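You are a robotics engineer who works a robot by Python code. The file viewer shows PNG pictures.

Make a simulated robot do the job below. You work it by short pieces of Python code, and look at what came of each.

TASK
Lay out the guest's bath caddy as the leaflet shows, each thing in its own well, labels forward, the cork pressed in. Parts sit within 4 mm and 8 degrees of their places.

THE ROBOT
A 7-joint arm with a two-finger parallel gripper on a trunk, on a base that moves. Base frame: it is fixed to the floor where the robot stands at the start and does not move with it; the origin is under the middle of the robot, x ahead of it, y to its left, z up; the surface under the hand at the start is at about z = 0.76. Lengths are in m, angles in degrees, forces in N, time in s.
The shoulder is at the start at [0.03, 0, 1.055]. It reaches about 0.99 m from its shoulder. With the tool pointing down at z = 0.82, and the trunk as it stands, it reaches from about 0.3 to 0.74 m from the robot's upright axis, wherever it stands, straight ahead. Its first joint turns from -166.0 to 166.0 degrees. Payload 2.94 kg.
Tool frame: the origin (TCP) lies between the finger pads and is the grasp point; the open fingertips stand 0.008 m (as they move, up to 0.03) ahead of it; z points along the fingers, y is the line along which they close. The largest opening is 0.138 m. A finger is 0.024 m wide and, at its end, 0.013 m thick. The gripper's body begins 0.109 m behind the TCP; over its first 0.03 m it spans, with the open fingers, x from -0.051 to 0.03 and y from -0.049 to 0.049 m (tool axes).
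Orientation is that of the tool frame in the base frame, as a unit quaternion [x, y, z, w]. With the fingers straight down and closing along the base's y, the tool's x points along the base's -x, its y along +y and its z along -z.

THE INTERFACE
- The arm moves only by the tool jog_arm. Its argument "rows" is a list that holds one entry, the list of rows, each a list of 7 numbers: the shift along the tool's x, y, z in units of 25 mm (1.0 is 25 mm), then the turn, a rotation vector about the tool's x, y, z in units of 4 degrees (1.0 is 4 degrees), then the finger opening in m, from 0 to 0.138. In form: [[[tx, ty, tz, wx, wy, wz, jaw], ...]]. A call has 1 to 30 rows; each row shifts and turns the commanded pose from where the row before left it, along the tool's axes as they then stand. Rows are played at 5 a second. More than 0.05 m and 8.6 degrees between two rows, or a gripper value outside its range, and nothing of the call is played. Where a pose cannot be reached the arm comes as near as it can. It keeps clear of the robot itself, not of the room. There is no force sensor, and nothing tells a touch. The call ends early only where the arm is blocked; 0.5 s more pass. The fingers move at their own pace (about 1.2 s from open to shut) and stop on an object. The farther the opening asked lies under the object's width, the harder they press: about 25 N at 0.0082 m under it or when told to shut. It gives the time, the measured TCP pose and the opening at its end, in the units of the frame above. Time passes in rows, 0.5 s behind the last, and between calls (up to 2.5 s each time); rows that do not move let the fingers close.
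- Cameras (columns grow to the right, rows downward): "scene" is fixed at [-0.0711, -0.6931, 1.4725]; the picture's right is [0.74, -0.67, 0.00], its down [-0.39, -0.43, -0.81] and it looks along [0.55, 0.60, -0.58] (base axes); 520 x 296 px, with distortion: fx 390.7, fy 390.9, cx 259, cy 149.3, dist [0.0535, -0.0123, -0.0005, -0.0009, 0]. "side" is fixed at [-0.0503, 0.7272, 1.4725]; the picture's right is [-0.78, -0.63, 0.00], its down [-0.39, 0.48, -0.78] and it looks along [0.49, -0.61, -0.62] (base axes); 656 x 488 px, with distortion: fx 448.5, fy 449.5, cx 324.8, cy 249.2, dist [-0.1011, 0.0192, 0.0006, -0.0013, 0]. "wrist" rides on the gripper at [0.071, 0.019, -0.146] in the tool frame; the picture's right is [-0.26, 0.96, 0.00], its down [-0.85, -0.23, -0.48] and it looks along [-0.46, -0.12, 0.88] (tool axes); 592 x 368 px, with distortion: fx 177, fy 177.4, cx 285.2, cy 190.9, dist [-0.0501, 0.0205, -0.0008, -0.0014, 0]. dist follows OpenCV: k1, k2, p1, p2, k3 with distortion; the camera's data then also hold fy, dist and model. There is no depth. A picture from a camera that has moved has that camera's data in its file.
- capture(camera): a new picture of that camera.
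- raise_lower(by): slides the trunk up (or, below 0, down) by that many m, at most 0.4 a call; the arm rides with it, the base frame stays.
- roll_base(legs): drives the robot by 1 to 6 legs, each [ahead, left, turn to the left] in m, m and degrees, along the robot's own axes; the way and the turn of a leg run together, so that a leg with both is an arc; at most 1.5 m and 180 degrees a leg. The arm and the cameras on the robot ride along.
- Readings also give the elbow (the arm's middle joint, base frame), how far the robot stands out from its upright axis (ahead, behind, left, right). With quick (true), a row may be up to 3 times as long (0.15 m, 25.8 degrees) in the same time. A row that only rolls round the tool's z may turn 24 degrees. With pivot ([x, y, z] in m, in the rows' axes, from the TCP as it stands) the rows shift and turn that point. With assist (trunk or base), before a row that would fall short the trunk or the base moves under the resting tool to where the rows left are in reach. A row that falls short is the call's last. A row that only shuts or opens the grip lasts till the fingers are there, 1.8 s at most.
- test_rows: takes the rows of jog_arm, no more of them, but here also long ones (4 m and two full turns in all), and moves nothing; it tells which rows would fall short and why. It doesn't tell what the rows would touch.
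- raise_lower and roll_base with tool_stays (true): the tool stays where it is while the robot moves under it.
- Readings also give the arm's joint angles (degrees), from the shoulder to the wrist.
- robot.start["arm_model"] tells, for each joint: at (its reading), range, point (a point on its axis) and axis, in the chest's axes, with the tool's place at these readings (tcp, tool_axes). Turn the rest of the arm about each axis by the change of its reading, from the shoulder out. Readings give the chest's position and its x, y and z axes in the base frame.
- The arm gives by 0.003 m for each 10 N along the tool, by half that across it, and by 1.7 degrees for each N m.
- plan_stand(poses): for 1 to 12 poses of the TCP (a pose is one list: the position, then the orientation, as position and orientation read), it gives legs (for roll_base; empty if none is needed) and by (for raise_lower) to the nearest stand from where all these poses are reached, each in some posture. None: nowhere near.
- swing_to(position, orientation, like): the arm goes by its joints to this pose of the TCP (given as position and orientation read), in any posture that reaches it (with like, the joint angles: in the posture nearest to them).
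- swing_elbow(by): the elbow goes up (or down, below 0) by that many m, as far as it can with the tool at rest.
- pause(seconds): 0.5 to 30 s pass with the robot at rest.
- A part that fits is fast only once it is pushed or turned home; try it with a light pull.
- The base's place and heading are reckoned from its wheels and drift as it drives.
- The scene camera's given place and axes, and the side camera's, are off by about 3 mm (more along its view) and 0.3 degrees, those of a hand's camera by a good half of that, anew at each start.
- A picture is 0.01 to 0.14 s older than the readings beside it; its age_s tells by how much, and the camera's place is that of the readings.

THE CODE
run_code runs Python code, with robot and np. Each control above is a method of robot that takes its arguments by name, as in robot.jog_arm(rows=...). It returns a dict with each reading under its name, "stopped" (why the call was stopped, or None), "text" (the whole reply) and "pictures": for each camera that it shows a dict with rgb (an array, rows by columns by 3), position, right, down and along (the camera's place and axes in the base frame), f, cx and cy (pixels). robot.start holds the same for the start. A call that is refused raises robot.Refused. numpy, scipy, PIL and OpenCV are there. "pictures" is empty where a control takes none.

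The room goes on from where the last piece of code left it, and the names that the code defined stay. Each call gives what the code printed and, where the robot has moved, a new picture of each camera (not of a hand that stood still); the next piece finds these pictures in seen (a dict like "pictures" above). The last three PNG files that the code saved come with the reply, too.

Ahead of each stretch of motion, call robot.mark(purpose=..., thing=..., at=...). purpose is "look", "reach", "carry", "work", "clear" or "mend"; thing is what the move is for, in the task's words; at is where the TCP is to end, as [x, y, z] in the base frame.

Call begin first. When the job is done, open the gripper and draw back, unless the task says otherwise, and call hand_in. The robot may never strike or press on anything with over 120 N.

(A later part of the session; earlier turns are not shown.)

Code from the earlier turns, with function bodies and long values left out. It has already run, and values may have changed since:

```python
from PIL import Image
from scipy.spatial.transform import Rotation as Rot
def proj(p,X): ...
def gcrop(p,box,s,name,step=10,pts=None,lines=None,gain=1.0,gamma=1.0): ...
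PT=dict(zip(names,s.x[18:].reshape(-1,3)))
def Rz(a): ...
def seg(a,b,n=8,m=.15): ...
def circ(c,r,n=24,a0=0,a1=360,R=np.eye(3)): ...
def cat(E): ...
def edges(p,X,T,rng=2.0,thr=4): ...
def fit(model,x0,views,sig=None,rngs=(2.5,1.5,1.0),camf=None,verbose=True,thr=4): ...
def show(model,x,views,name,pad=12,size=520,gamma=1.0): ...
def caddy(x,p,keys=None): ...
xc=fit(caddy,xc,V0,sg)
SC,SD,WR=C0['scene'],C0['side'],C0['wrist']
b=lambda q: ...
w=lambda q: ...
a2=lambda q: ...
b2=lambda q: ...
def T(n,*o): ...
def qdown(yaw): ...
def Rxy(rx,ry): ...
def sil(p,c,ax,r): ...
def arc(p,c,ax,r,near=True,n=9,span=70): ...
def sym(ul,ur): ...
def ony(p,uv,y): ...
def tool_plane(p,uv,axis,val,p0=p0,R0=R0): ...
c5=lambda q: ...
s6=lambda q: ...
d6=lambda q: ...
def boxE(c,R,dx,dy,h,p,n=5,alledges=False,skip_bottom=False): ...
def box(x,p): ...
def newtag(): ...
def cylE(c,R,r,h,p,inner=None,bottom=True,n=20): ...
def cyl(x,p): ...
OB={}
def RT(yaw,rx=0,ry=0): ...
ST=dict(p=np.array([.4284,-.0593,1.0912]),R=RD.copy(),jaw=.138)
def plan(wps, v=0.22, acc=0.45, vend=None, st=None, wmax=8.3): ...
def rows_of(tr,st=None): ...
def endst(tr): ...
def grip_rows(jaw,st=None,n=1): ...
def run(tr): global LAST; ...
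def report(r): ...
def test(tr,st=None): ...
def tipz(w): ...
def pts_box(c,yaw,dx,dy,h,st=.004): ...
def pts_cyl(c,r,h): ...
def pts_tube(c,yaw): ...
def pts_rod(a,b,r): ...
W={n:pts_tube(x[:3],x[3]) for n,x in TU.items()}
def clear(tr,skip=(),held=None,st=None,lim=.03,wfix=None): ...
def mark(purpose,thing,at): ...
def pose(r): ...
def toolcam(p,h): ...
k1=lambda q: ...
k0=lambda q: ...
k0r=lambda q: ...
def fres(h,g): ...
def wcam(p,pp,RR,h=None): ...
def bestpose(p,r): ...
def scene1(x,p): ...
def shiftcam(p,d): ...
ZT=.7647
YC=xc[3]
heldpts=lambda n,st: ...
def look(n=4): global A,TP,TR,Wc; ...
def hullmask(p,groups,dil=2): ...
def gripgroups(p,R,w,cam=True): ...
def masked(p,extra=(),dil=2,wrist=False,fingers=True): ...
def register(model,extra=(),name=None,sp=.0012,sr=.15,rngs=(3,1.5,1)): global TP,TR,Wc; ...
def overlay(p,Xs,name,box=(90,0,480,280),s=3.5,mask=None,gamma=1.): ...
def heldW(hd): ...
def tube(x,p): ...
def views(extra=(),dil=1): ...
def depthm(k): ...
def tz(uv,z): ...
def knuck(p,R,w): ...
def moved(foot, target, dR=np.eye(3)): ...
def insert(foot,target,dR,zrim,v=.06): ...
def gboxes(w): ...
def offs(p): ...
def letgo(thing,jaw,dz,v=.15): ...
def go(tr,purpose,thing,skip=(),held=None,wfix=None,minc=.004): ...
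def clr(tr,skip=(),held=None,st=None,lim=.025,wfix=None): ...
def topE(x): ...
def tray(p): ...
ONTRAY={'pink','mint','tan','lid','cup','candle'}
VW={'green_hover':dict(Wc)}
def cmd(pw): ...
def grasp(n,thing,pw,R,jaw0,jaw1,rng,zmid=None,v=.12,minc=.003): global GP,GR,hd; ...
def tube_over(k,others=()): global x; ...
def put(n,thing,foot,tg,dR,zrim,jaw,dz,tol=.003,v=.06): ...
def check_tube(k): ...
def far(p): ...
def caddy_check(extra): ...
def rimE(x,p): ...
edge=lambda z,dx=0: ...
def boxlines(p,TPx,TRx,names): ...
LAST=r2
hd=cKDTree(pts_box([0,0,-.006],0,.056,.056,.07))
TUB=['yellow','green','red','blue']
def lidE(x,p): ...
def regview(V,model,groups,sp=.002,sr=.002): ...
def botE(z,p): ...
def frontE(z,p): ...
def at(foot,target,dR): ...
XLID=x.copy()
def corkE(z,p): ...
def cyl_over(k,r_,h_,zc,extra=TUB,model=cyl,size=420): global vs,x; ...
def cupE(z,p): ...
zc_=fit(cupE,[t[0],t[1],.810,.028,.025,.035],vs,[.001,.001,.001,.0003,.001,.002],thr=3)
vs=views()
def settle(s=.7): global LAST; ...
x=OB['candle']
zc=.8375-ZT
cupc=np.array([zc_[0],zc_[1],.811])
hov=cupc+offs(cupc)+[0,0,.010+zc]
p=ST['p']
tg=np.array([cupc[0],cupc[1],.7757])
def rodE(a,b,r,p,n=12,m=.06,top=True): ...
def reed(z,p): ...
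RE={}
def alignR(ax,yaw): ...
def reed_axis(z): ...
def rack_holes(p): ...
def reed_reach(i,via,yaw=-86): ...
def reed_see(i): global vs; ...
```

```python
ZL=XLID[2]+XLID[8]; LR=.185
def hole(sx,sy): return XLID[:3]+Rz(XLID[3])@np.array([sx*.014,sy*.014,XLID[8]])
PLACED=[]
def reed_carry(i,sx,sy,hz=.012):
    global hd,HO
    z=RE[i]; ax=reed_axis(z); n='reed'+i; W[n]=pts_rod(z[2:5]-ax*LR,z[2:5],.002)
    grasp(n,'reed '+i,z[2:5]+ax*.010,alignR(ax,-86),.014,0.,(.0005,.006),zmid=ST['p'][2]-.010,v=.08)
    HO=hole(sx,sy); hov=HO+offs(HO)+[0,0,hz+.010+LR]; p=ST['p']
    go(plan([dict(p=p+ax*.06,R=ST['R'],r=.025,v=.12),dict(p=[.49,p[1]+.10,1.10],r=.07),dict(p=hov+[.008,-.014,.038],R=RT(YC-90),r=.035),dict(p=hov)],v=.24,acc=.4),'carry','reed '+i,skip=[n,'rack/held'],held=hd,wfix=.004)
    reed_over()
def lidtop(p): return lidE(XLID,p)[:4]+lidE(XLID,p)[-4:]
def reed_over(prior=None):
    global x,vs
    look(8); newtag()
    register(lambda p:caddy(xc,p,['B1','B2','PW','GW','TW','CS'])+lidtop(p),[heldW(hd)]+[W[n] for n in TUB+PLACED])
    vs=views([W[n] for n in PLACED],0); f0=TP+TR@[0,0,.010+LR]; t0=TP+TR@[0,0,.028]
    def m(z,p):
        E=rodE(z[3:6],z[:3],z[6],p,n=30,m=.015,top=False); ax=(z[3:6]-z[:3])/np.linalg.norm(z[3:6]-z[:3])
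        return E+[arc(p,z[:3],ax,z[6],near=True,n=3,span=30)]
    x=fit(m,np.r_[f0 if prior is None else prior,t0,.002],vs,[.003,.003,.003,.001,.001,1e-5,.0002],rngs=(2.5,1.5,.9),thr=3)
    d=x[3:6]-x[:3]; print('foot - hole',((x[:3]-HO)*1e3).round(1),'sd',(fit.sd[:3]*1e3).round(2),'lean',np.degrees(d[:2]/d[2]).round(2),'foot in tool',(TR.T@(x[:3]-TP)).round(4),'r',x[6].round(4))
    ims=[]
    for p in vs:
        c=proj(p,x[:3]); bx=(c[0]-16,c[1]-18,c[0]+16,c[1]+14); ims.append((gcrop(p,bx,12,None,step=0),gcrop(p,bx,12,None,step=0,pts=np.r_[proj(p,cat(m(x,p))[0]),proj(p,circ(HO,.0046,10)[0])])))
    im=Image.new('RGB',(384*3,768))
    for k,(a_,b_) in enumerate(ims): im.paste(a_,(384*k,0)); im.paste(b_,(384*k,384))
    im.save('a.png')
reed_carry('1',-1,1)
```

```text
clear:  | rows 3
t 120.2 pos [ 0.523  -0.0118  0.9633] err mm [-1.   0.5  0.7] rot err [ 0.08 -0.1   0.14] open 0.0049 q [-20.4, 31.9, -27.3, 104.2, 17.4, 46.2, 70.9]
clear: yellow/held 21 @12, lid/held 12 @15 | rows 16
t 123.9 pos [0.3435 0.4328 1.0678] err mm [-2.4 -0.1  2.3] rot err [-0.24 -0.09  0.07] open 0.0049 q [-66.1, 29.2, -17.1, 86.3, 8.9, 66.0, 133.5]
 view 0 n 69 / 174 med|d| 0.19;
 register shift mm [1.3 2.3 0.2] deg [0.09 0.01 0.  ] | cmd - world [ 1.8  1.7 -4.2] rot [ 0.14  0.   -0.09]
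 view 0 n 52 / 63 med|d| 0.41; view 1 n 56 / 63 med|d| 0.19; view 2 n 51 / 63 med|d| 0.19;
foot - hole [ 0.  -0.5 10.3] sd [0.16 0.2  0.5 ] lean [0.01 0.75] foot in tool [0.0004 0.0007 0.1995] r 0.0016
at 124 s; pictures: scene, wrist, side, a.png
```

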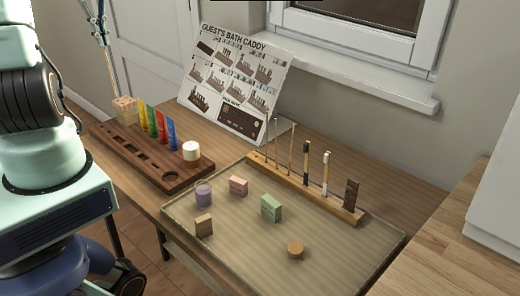

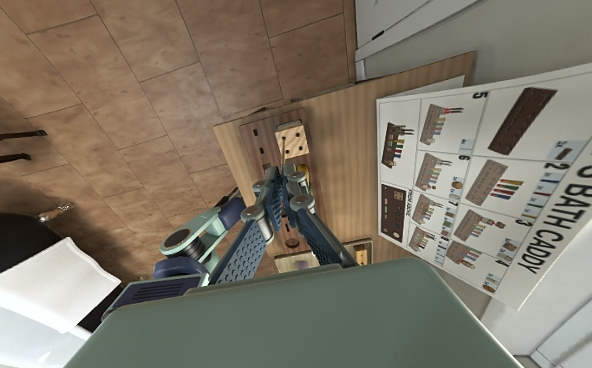

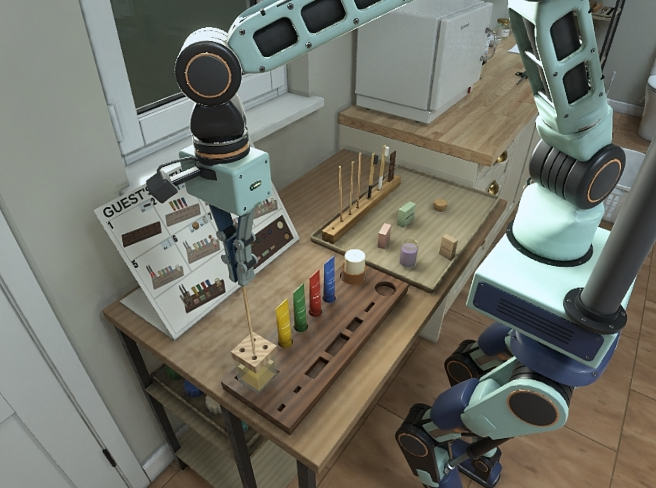

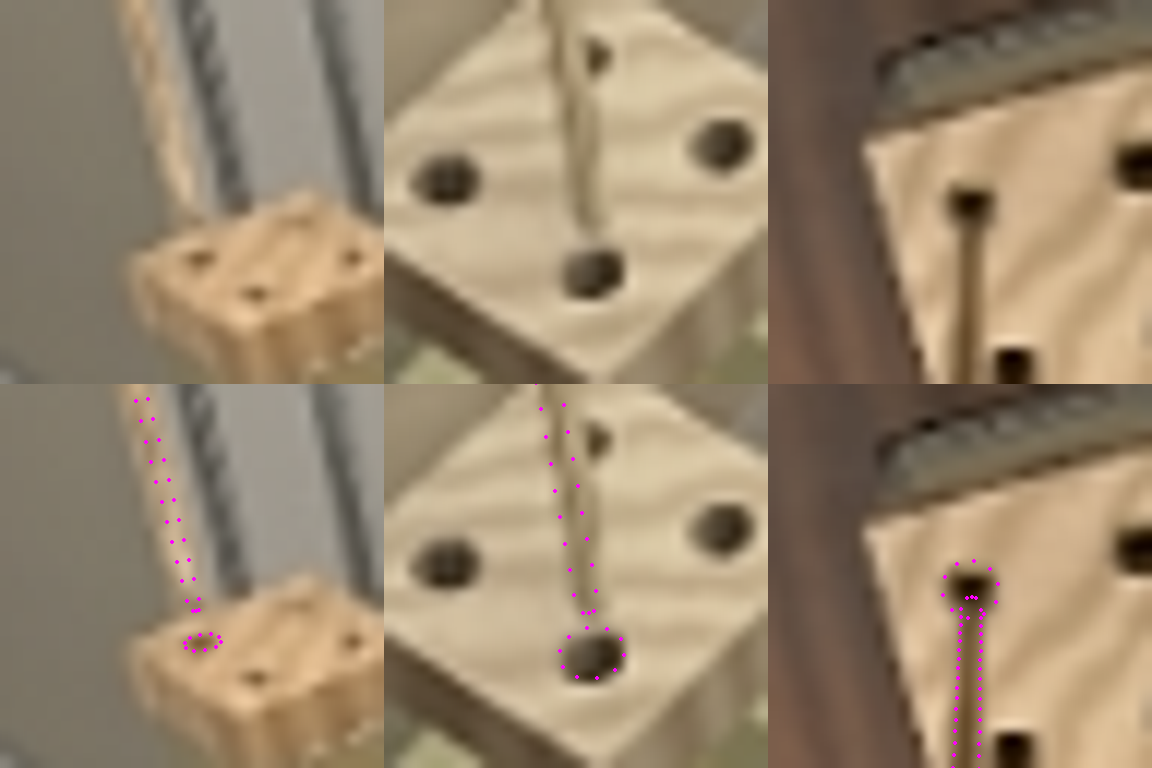

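```python
LR=.1895; RT_={}
def reed_put(i):
    n='reed'+i; e0=LAST['position'][2]-ST['p'][2]; d=x[3:6]-x[:3]; d/=np.linalg.norm(d)
    v=np.cross(d,[0,0,1.]); dR=Rot.from_rotvec(v*.8).as_matrix(); tg=np.r_[HO[:2],.7765]
    p1,R1=moved(x[:3],np.r_[HO[:2],ZL+.003],dR); p2,_=moved(x[:3],np.r_[HO[:2],ZL-.02],dR); p3,_=moved(x[:3],tg+[0,0,.012],dR); p4,_=moved(x[:3],tg,dR)
    tr=plan([dict(p=p1,R=R1,r=.002,v=.03),dict(p=p2,r=0,v=.05),dict(p=p3,r=0,v=.1),dict(p=p4,v=.04)],v=.1,acc=.25)
    assert clr(tr,skip=[n],wfix=.012)>.001
    mark('carry','reed '+i,p4); r=run(tr); e=r['position'][2]-ST['p'][2]-e0
    look(3); f=TP+TR@[0,0,.028]
    gcrop(A['side'],(215,270,295,385),6,'b.png')
    if r['stopped'] or e>.004: raise RuntimeError('not down %.4f'%e)
    W[n]=pts_rod(tg,tg+[0,0,LR],.0025); PLACED.append(n)
def reed_check(i,h):
    look(5); newtag(); n='reed'+i
    register(lambda p:caddy(xc,p,['B1','B2','PW','GW','TW','CS'])+lidtop(p),[W[k] for k in TUB+PLACED])
    vs=views([],0)
    c=proj(Wc,np.r_[h[:2],.966]); gcrop(Wc,(240,110,330,200),6,'a.png',pts=proj(Wc,np.array([[*hole(a_,b_)[:2],.966] for a_ in(1,-1) for b_ in (1,-1)])))
reed_put('1')
```

```text
clear:  | rows 9
t 126.0 pos [0.3456 0.429  0.9779] err mm [-0.2 -2.3  6.1] rot err [-0.03 -0.05 -0.01] open 0.0049 q [-64.6, 34.9, -15.5, 93.1, 11.4, 53.1, 131.1]
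at 126 s; pictures: scene, wrist, side, b.png
```

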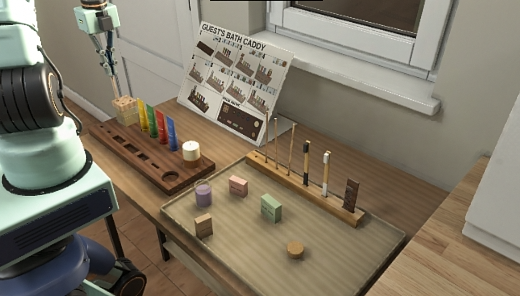

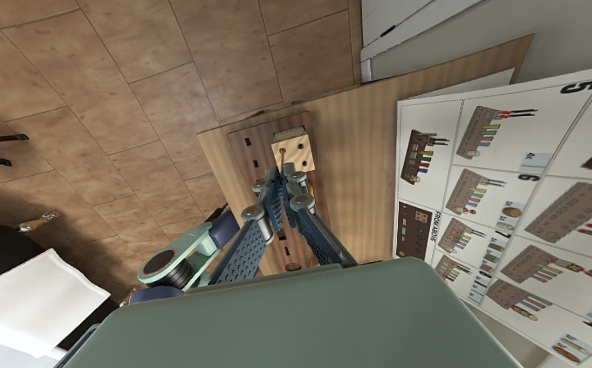

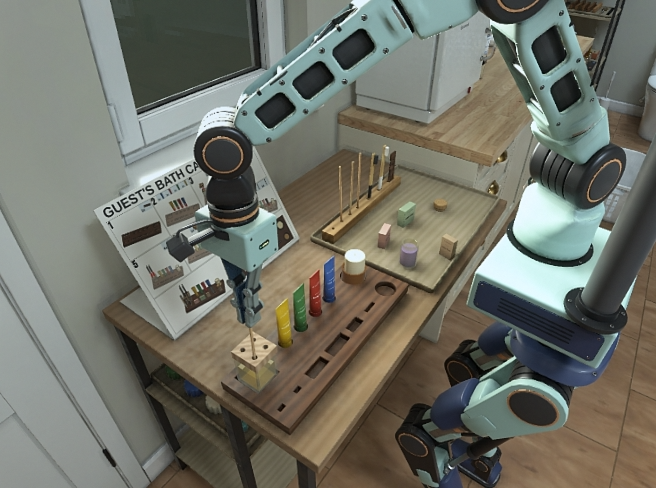

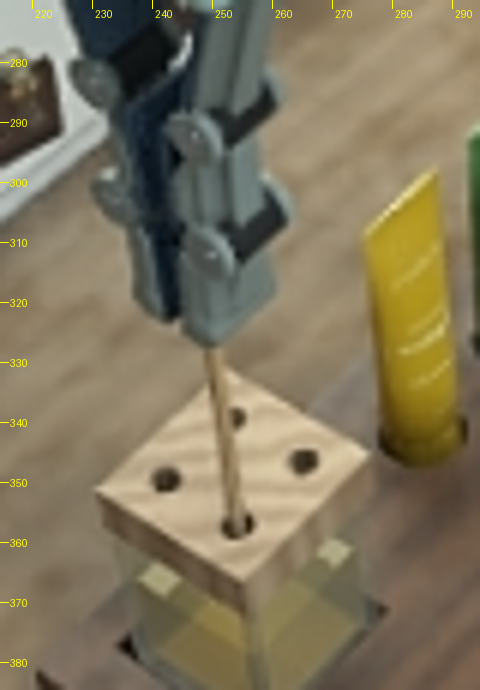

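```python
def letgo2(thing,jaw,dz,unload=0.,v=.15):
    p=ST['p']+[0,0,unload]; t0=([(p,ST['R'],ST['jaw'])] if unload>0 else [])+[(p,ST['R'],jaw)]
    up=plan([dict(p=p+[0,0,dz])],st=endst(t0),v=v); mark('clear',thing,up[-1][0]); return run(t0+up)
letgo2('reed 1',.013,.035,.003)
def reed_check(i,h):
    look(5); newtag(); n='reed'+i
    register(lambda p:caddy(xc,p,['B1','B2','PW','GW','TW','CS'])+lidtop(p),[W[k] for k in TUB+PLACED])
    vs=views([W[k] for k in PLACED if k!=n],0)
    m=lambda z,p:rodE([z[0],z[1],ZL],z[2:5],.0022,p,n=14)
    best=None
    for d in [(0,0),(.004,0),(-.004,0),(0,.004),(0,-.004)]:
        z=fit(m,[h[0],h[1],h[0]+d[0],h[1]+d[1],.969],vs,[.0015,.0015,.003,.003,.002],rngs=(2,1.2,.8),verbose=False,thr=3)
        sc=sum((lambda e,nn,w:(w*np.exp(-(((proj(p,cat(m(z,p))[0])-e)*nn).sum(1)/.5)**2)).sum())(*edges(p,*cat(m(z,p)),rng=1.)) for p in vs)
        if best is None or sc>best[0]: best=(sc,z)
    z=best[1]; ax=z[2:5]-[z[0],z[1],ZL]; print(n,'at lid',((z[:2]-h[:2])*1e3).round(1),'top',((z[2:4]-h[:2])*1e3).round(1),z[4].round(4),'lean',np.degrees(ax[:2]/ax[2]).round(1))
    W[n]=pts_rod([z[0],z[1],ZL],z[2:5],.0025); RT_[i]=z
    return show(m,z,vs,'a.png',size=380,pad=8)
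reed_check('1',HO)
```

```text
t 127.6 pos [0.3443 0.4299 1.0117] err mm [-1.5 -1.4  1.9] rot err [0.05 0.03 0.07] open 0.0129 q [-65.2, 32.0, -16.1, 91.6, 10.5, 57.2, 132.0]
 view 0 n 77 / 174 med|d| 0.13;
 register shift mm [ 1.1  3.4 -0.8] deg [ 0.01  0.01 -0.01] | cmd - world [ 1.2  1.2 -2.8] rot [-0.08 -0.05 -0.06]
reed1 at lid [-0.9 -0.8] top [-0.  -4.7] 0.9703 lean [ 0.4 -2. ]
at 128 s; pictures: scene, wrist, side, a.png
```

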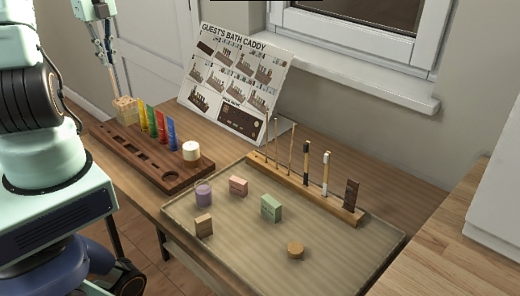

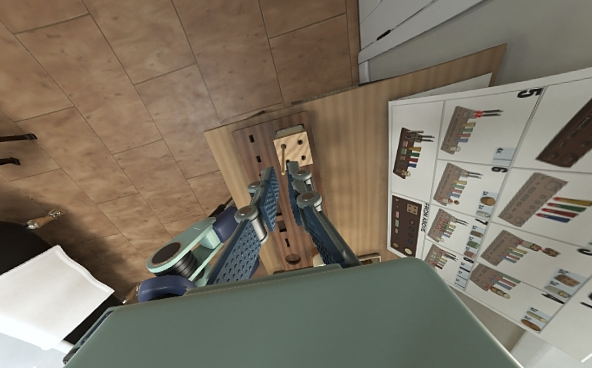

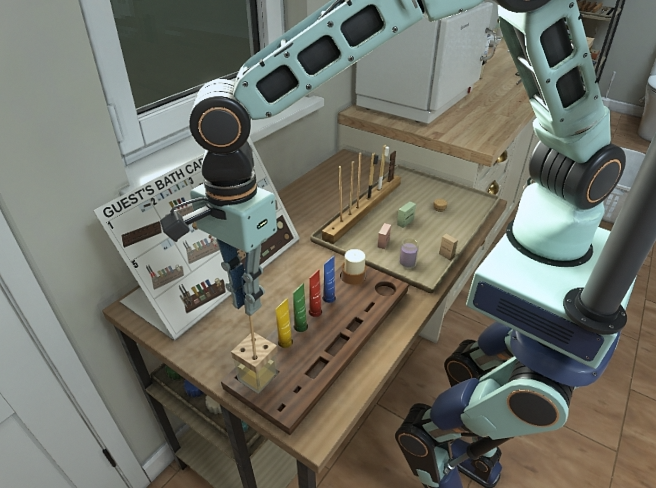

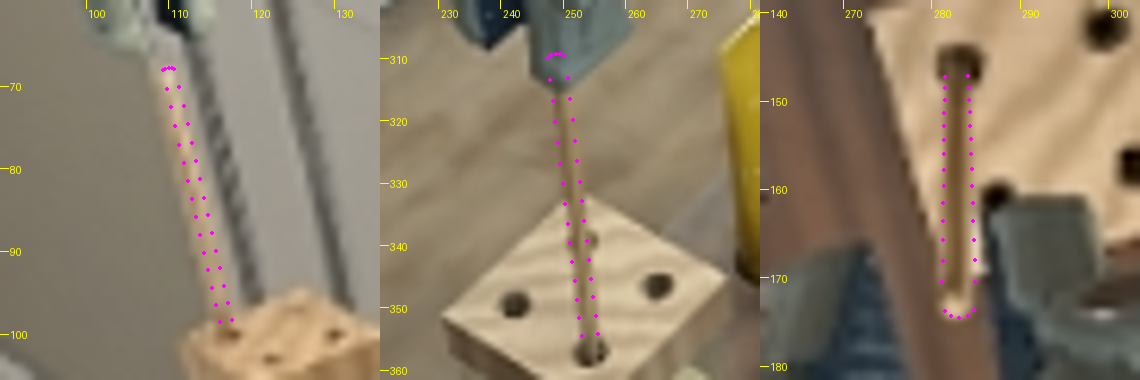

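```python
def reed_see(i):
    global vs
    look(); register(lambda p:tray(p)+caddy(xc,p,['CS','TW','SW','GW']),[W[n] for n in TUB+['cup','candle']],None,sp=.0015,sr=.15)
    vs=views(); z=RE[i]
    z2=fit(reed,np.r_[z[:5],.0022],vs,[.0005,.0005,.002,.002,.0005,.0001],rngs=(2,1.2,.8),verbose=False)
    e,nn,w=edges(vs[2],*cat(reed(z2,vs[2])),rng=1.); print('top moved',((z2[2:5]-z[2:5])*1e3).round(1),'edge pts',(w>0).sum(),'top in tool',(TR.T@(z2[2:5]-TP)).round(4))
    gcrop(Wc,(255,130,315,190),6,'b.png',pts=proj(Wc,circ(z2[2:5],.0025,10)[0]),step=0)
    assert np.linalg.norm(z2[2:5]-z[2:5])<.002 and (w>0).sum()>15
    RE[i]=z2
def reed_carry(i,sx,sy,hz=.009):
    global hd,HO
    z=RE[i]; ax=reed_axis(z); n='reed'+i; W[n]=pts_rod(z[2:5]-ax*LR,z[2:5],.0025)
    grasp(n,'reed '+i,z[2:5]+ax*.010,alignR(ax,-86),.014,0.,(.003,.007),zmid=ST['p'][2]-.010,v=.08)
    HO=hole(sx,sy); hov=HO+offs(HO)+[0,0,hz+.010+LR]; p=ST['p']
    go(plan([dict(p=p+ax*.06,R=ST['R'],r=.025,v=.12),dict(p=[.49,p[1]+.10,1.105],r=.07),dict(p=hov+[.008,-.016,.038],R=RT(YC-90),r=.035),dict(p=hov)],v=.24,acc=.4),'carry','reed '+i,skip=[n,'rack/held'],held=hd,wfix=.005)
    reed_over()
def reed_put(i):
    n='reed'+i; e0=LAST['position'][2]-ST['p'][2]; d=x[3:6]-x[:3]; d/=np.linalg.norm(d)
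    v=np.cross(d,[0,0,1.]); dR=Rot.from_rotvec(v*.8).as_matrix(); tg=np.r_[HO[:2],.780]
    p1,R1=moved(x[:3],np.r_[HO[:2],ZL+.003],dR); p2,_=moved(x[:3],np.r_[HO[:2],ZL-.02],dR); p3,_=moved(x[:3],tg+[0,0,.012],dR); p4,_=moved(x[:3],tg,dR)
    tr=plan([dict(p=p1,R=R1,r=.002,v=.03),dict(p=p2,r=0,v=.05),dict(p=p3,r=0,v=.1),dict(p=p4,v=.04)],v=.1,acc=.25)
    assert clr(tr,skip=[n],wfix=.012)>.001
    mark('carry','reed '+i,p4); r=run(tr); e=r['position'][2]-ST['p'][2]-e0
    look(3); f=TP+TR@[0,0,.028]
    gcrop(A['side'],(215,270,295,385),4,'b.png')
    if r['stopped'] or e>.004: raise RuntimeError('not down %.4f'%e)
    W[n]=pts_rod(tg,tg+[0,0,LR],.0025); PLACED.append(n)
reed_reach('2',[dict(p=[.39,.33,1.03],r=.06)])
reed_carry('2',1,1)
```

```text
clear: reed1 13 tip@0, reed2 14 tip@13 | rows 14
t 131.0 pos [ 0.5407 -0.0543  0.9935] err mm [ 0.7 -2.7  0.7] rot err [ 0.07 -0.04  0.3 ] open 0.0219 q [-13.0, 33.5, -25.2, 94.8, 14.2, 56.6, 69.3]
 view 0 n 80 / 154 med|d| 0.19;
 register shift mm [-0.1  1.5 -0.9] deg [ 0.01 -0.07  0.  ] | cmd - world [ 0.1  4.2 -1. ] rot [-0.08  0.1  -0.27]
top moved [ 0.7 -0.7  0.3] edge pts 28 top in tool [ 0.001  -0.0004  0.0389]
clear:  | rows 3
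t 132.5 pos [ 0.5396 -0.0524  0.9638] err mm [ 0.8 -0.9 -0.1] rot err [ 0.01 -0.13  0.14] open 0.0048 q [-12.5, 35.9, -24.2, 96.1, 15.4, 53.3, 68.7]
clear: lid/held 9 @16, reed1/held 24 @16 | rows 17
t 136.4 pos [0.373  0.4328 1.0668] err mm [-0.8 -2.  -0.2] rot err [-0.24 -0.09  0.15] open 0.0048 q [-60.8, 31.7, -13.6, 81.9, 7.6, 67.4, 132.3]
 view 0 n 59 / 174 med|d| 0.14;
 register shift mm [ 0.7  2.8 -0. ] deg [ 0.02  0.06 -0.  ] | cmd - world [ 1.   2.6 -1.6] rot [ 0.2  -0.04 -0.07]
 view 0 n 60 / 63 med|d| 0.45; view 1 n 52 / 63 med|d| 0.24; view 2 n 50 / 63 med|d| 0.19;
foot - hole [ 0.7 -3.3  8.1] sd [0.16 0.22 0.46] lean [-0.31  1.09] foot in tool [-0.0012  0.0006  0.2006] r 0.0016
at 136 s; pictures: scene, wrist, side, b.png, a.png
```

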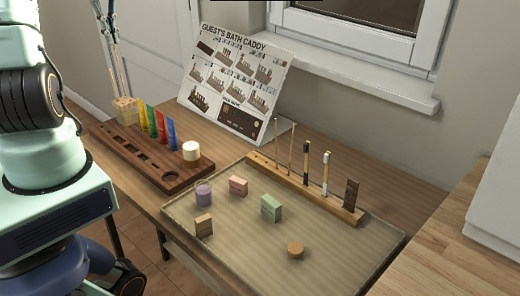

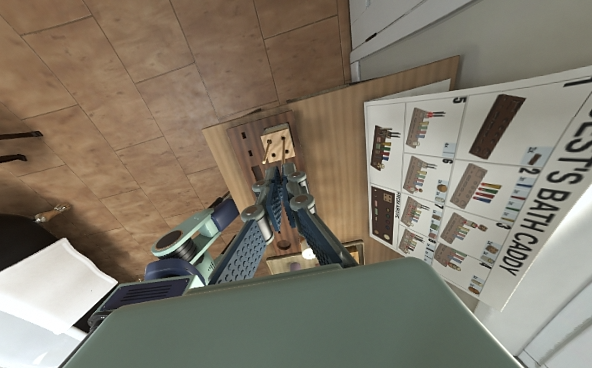

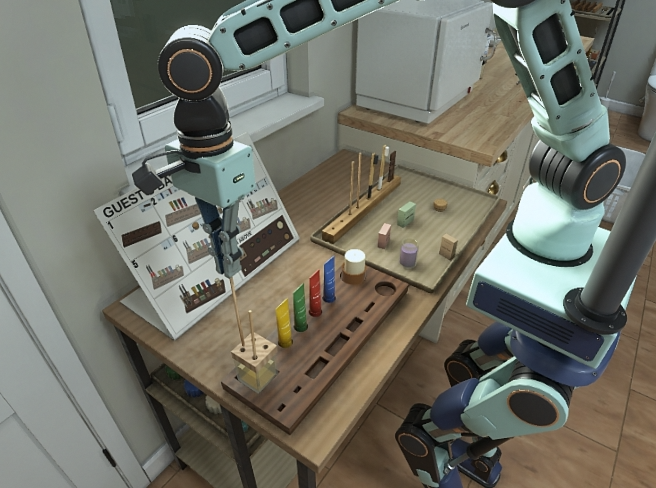

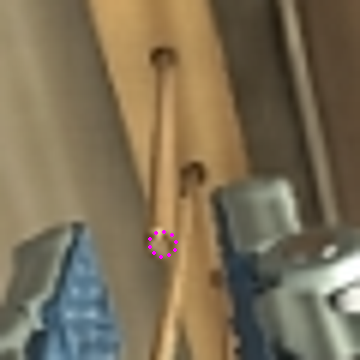

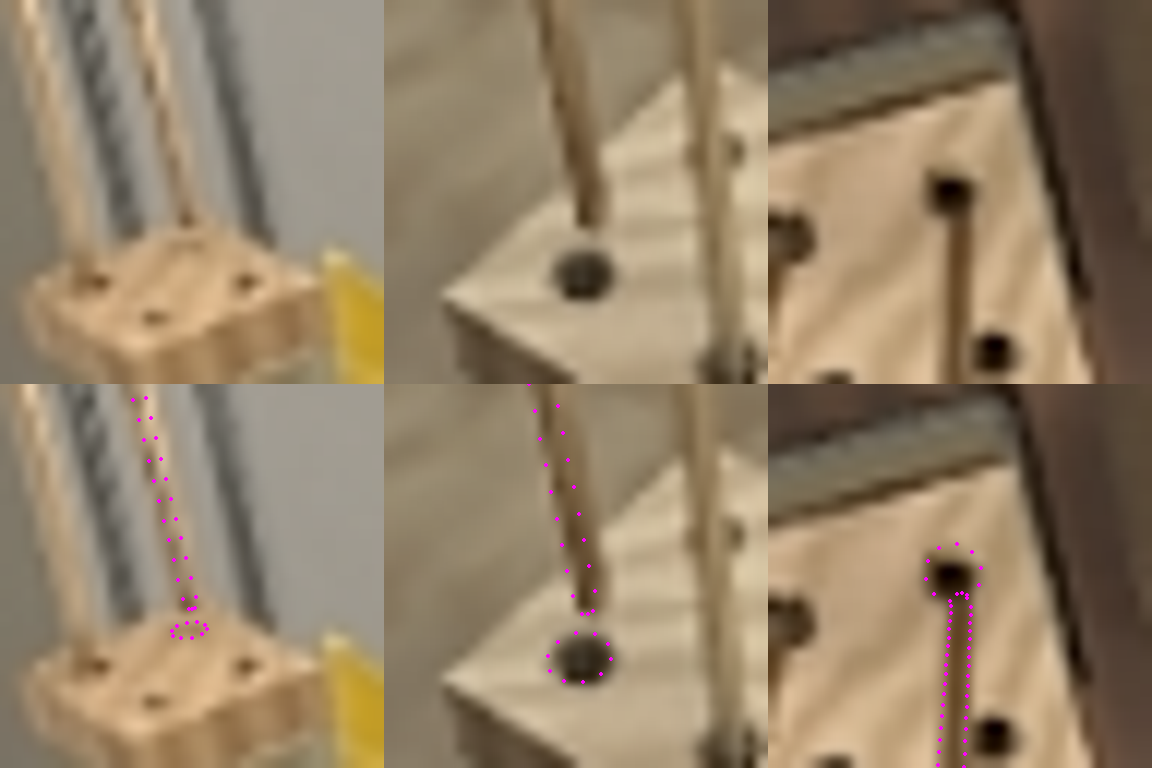

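```python
reed_put('2')
letgo2('reed 2',.012,.035)
reed_check('2',HO)
```

```text
clear: reed1 7 tip@6 | rows 9
t 138.5 pos [0.3722 0.4336 0.9799] err mm [-1.7 -1.4  0.8] rot err [ 0.09  0.11 -0.01] open 0.0048 q [-59.7, 37.0, -12.2, 88.3, 10.1, 55.2, 130.3]
t 140.0 pos [0.3734 0.434  1.015 ] err mm [-0.5 -1.   0.9] rot err [ 0.09  0.11 -0.01] open 0.0122 q [-59.9, 34.5, -12.7, 86.4, 9.4, 59.6, 130.8]
 view 0 n 30 / 174 med|d| 0.14;
 register shift mm [0.2 3.  0.1] deg [0.   0.05 0.01] | cmd - world [ 0.8  1.5 -2.1] rot [-0.1  -0.17 -0.02]
reed2 at lid [-1.5  1.8] top [-1.5  1.5] 0.9673 lean [ 0.  -0.1]
at 140 s; pictures: scene, wrist, side, b.png, a.png
```

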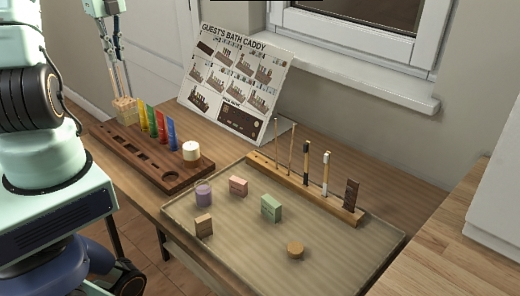

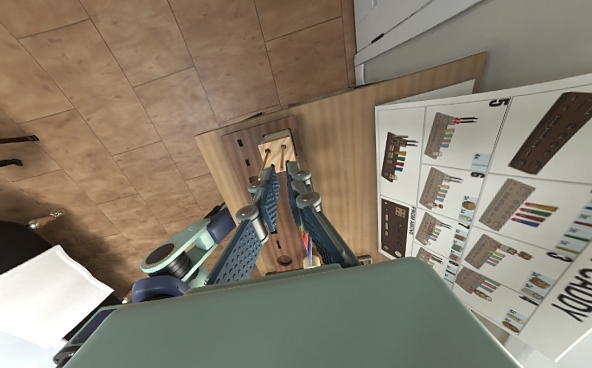

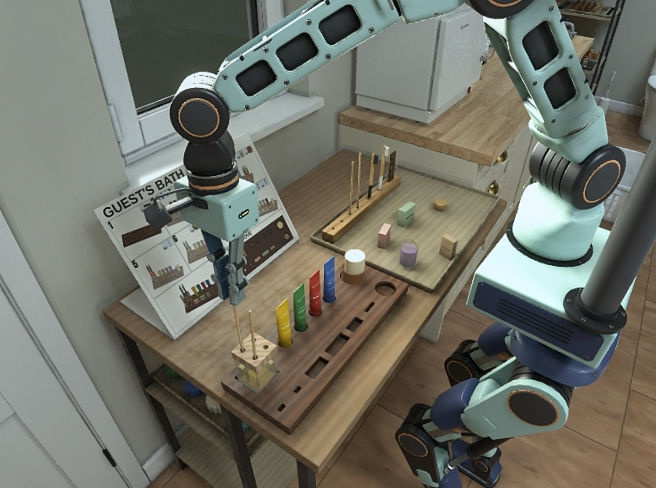

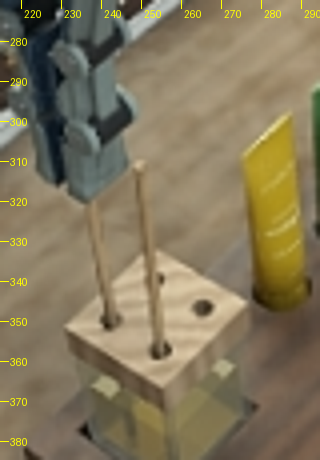

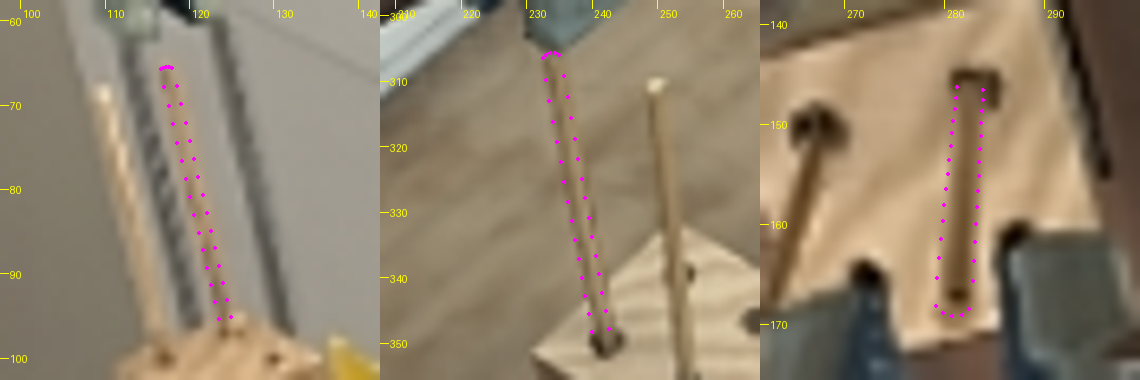

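```python
reed_reach('3',[dict(p=[.41,.33,1.03],r=.06)])
reed_carry('3',-1,-1)
```

```text
clear: reed1 19 tip@0, reed2 20 tip@0, reed3 14 tip@14 | rows 15
t 143.5 pos [ 0.5294 -0.0936  0.9932] err mm [ 0.2 -0.3  0.8] rot err [0.14 0.15 0.3 ] open 0.0208 q [-7.2, 30.2, -23.3, 99.6, 14.1, 51.3, 64.0]
 view 0 n 73 / 154 med|d| 0.13;
 register shift mm [-0.2  1.1  0. ] deg [ 0.04 -0.07 -0.01] | cmd - world [ 0.4  3.1 -3.2] rot [-0.18 -0.17 -0.32]
top moved [-0.3  0.5  0.6] edge pts 29 top in tool [ 0.001  -0.0009  0.0407]
clear:  | rows 3
t 145.0 pos [ 0.5286 -0.0932  0.9616] err mm [-0.4 -0.3 -0.1] rot err [-0.06  0.02  0.29] open 0.0047 q [-7.8, 33.0, -24.0, 101.3, 16.5, 47.1, 62.3]
clear: green/held 20 @12, yellow/held 17 @13, lid/held 9 @16, reed1/held 19 @16 | rows 17
t 149.0 pos [0.3458 0.4039 1.0701] err mm [-1.9 -1.1  3.2] rot err [-0.08  0.08  0.15] open 0.0047 q [-57.7, 24.9, -7.6, 91.4, 3.6, 64.1, 135.2]
 view 0 n 64 / 174 med|d| 0.16;
 register shift mm [1.4 3.  1.3] deg [-0.02  0.16 -0.01] | cmd - world [ 2.   1.3 -6.3] rot [ 0.12 -0.27 -0.18]
 view 0 n 61 / 63 med|d| 0.28; view 1 n 56 / 63 med|d| 0.14; view 2 n 49 / 63 med|d| 0.18;
foot - hole [-1.3 -0.4 14.3] sd [0.15 0.21 0.56] lean [ 0.72 -0.02] foot in tool [-0.      0.0004  0.1991] r 0.0015
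at 149 s; pictures: scene, wrist, side, b.png, a.png
```

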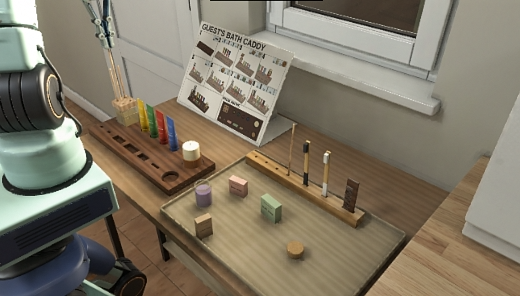

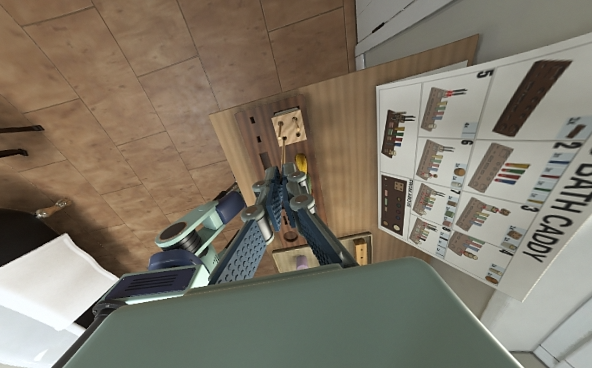

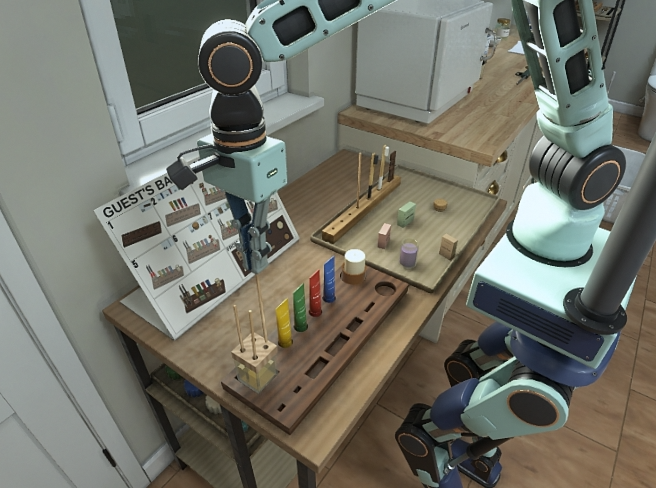

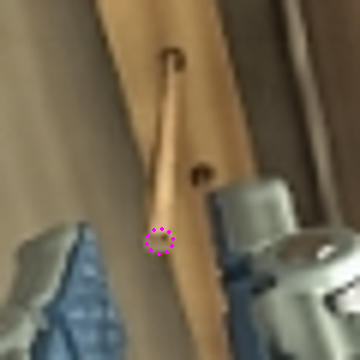

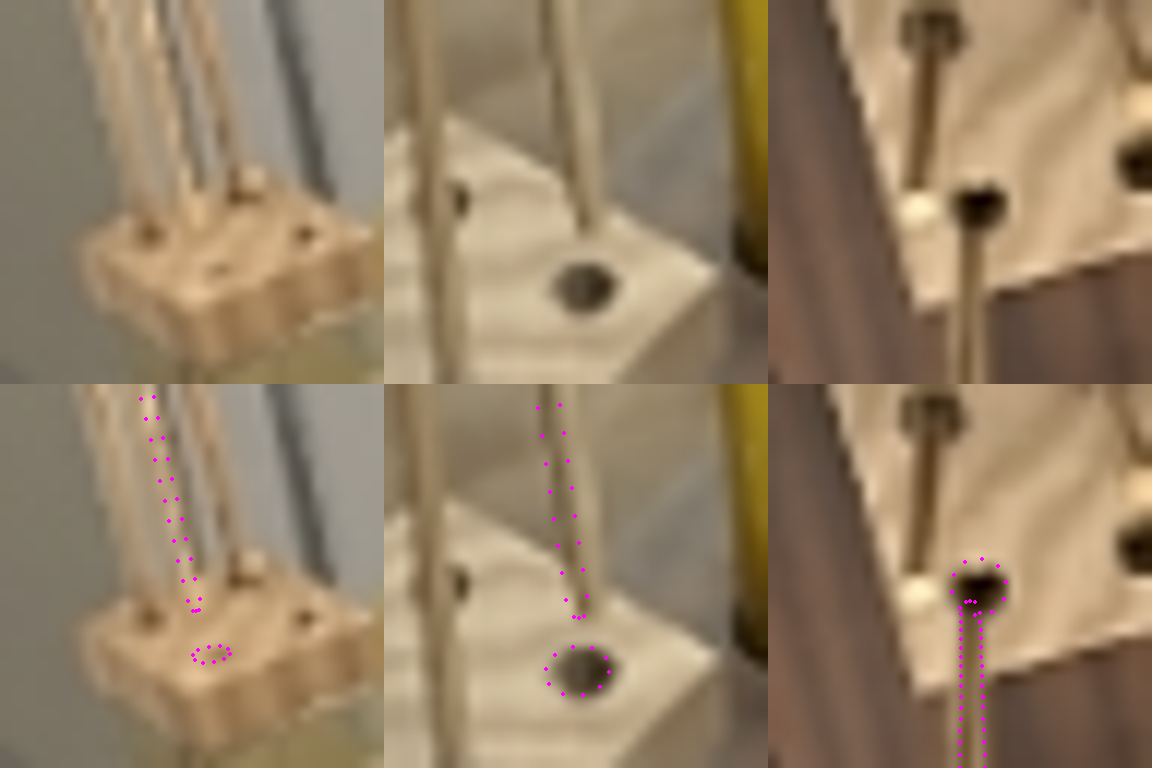

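```python
x[1]-=.0004; x[2]-=.001
reed_put('3')
letgo2('reed 3',.012,.035)
im3=reed_check('3',HO); im3.save('c.png')
reed_reach('4',[dict(p=[.39,.30,1.03],r=.06)])
reed_carry('4',1,-1)
```

```text
clear: reed1 8 mid@8, reed2 14 mid@8 | rows 9
t 151.2 pos [0.3455 0.4036 0.9781] err mm [-1.6 -1.9  4.3] rot err [ 0.02 -0.16  0.15] open 0.0047 q [-57.6, 31.5, -7.2, 97.8, 4.2, 50.5, 134.8]
t 152.9 pos [0.3463 0.4034 1.0097] err mm [-0.8 -2.1  0.9] rot err [ 0.02 -0.16  0.15] open 0.0119 q [-57.9, 28.6, -7.6, 96.7, 3.8, 54.5, 135.1]
 view 0 n 73 / 174 med|d| 0.15;
 register shift mm [0.1 3.  0.1] deg [-0.    0.    0.06] | cmd - world [ 2.2  2.9 -2.2] rot [ 0.01  0.13 -0.24]
reed3 at lid [-0.2  0.8] top [ 0.9 -0.9] 0.9641 lean [ 0.6 -0.9]
clear: reed1 17 tip@0, reed2 24 tip@0, reed3 19 tip@0, reed4 14 tip@15 | rows 16
t 156.6 pos [ 0.5485 -0.1472  0.9926] err mm [ 2.6 -1.9 -0.4] rot err [-0.1   0.16  0.46] open 0.0218 q [3.3, 37.0, -19.5, 87.3, 14.5, 60.9, 59.0]
 view 0 n 85 / 154 med|d| 0.15;
 register shift mm [0.2 1.6 0.4] deg [-0.02 -0.02 -0.01] | cmd - world [-2.2  3.9 -1.9] rot [ 0.18 -0.23 -0.4 ]
top moved [0.2 0.4 0.2] edge pts 27 top in tool [ 0.0018 -0.0029  0.04  ]
clear:  | rows 3
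t 158.3 pos [ 0.5435 -0.1434  0.9644] err mm [ 1.8 -0.7  1.2] rot err [-0.1  0.3  0.3] open 0.0046 q [2.4, 38.5, -20.1, 90.2, 15.9, 56.7, 58.0]
clear: yellow/held 24 @15, lid/held 9 @17, reed3/held 22 @17 | rows 18
t 162.4 pos [0.3739 0.4066 1.0665] err mm [-1.8 -0.3 -0.4] rot err [-0.25  0.23  0.31] open 0.0046 q [-52.2, 28.3, -3.6, 86.3, 1.8, 65.7, 134.2]
 view 0 n 59 / 174 med|d| 0.14;
 register shift mm [ 0.6  2.5 -0.3] deg [ 0.   -0.08  0.02] | cmd - world [ 1.3  0.6 -1.6] rot [ 0.26 -0.15 -0.36]
 view 0 n 59 / 63 med|d| 0.36; view 1 n 28 / 63 med|d| 0.21; view 2 n 46 / 63 med|d| 0.10;
foot - hole [0.3 1.7 6.4] sd [0.19 0.36 0.6 ] lean [ 0.33 -0.64] foot in tool [0.0019 0.0011 0.2024] r 0.0018
at 162 s; pictures: scene, wrist, side, c.png, b.png, a.png
```

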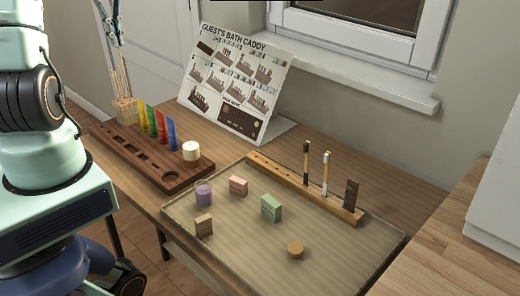

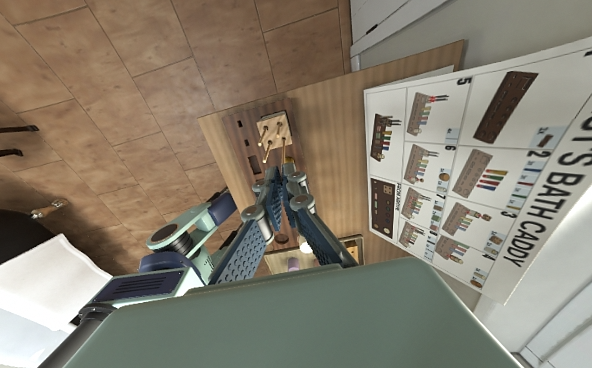

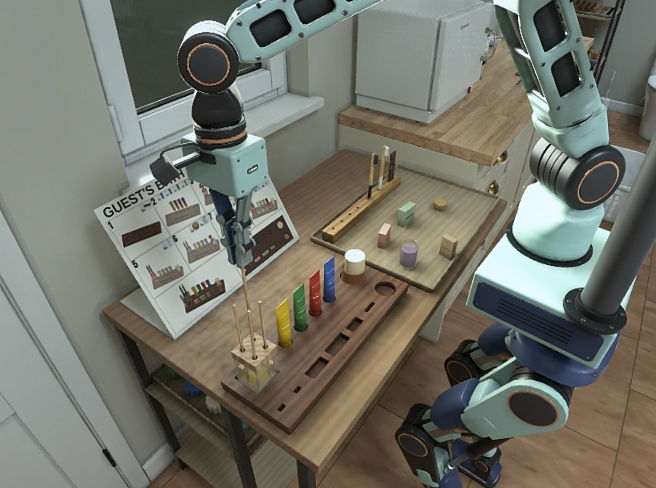

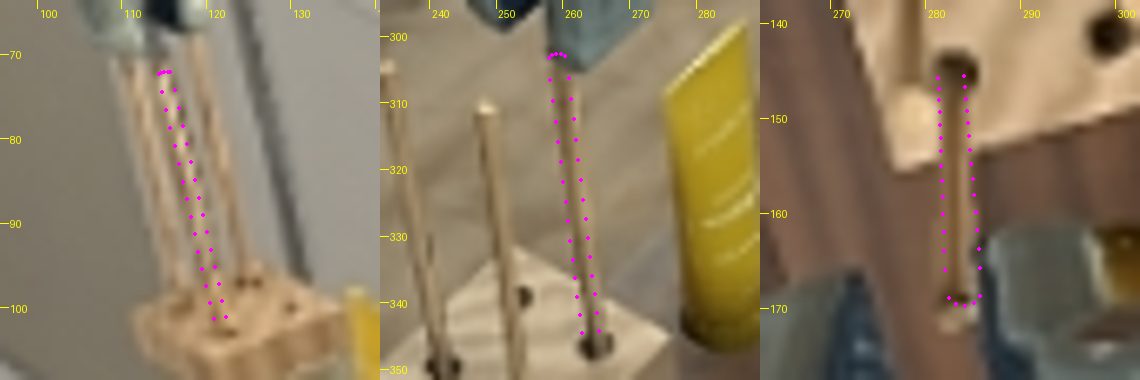

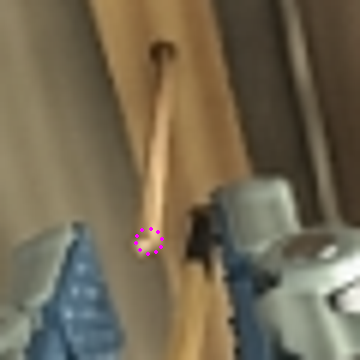

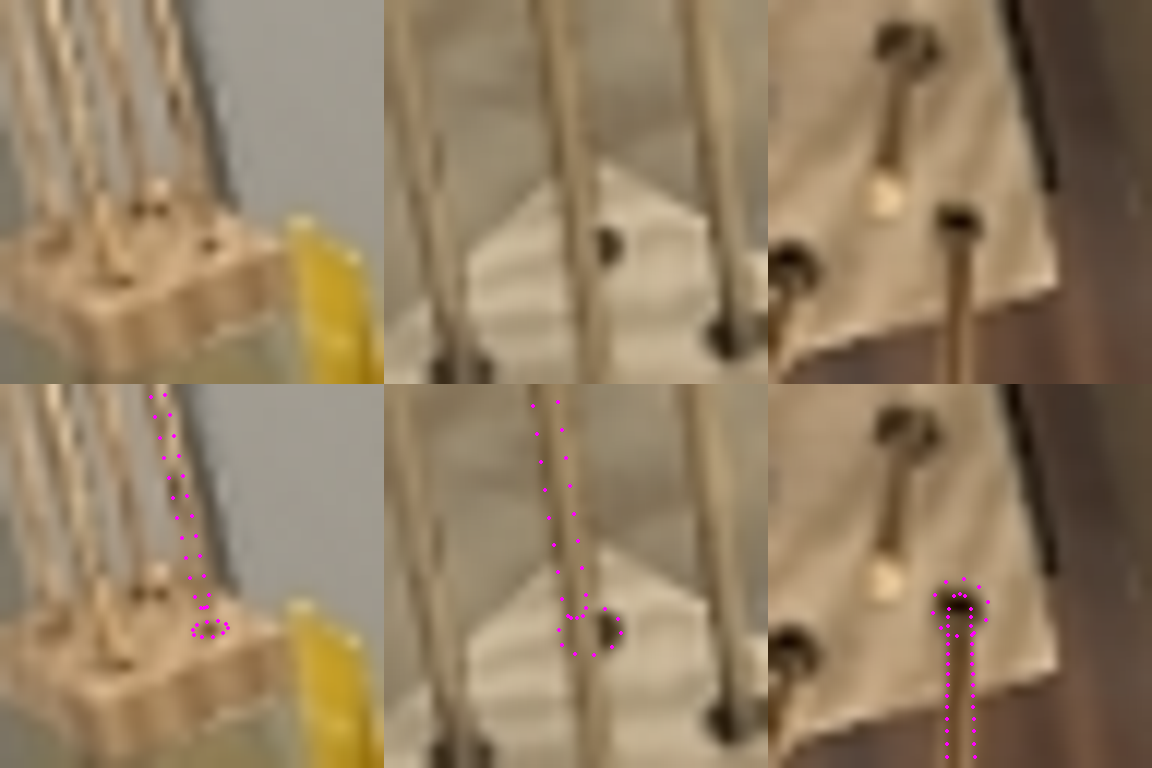

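```python
x[1]=HO[1]+.0009; x[2]=ZL+.009
reed_put('4')
letgo2('reed 4',.012,.035)
reed_check('4',HO)
```

```text
clear: reed1 9 mid@8, reed3 5 tip@8, reed2 16 tip@8 | rows 9
t 164.4 pos [0.3719 0.4057 0.9793] err mm [-2.5 -1.4  1.2] rot err [ 0.07 -0.14  0.31] open 0.0046 q [-52.6, 33.9, -3.6, 92.9, 2.0, 53.3, 134.3]
t 165.9 pos [0.3721 0.4063 1.0127] err mm [-2.3 -0.8 -0.4] rot err [ 0.07 -0.14  0.31] open 0.0119 q [-52.9, 31.1, -3.9, 91.3, 1.9, 57.7, 134.4]
 view 0 n 52 / 174 med|d| 0.17;
 register shift mm [0.9 3.4 0.6] deg [-0.05  0.09 -0.  ] | cmd - world [ 2.7  0.7 -2.6] rot [-0.   -0.03 -0.3 ]
reed4 at lid [0.4 0.5] top [1.1 2.8] 0.9688 lean [0.4 1.2]
at 166 s; pictures: scene, wrist, side, b.png, a.png
```

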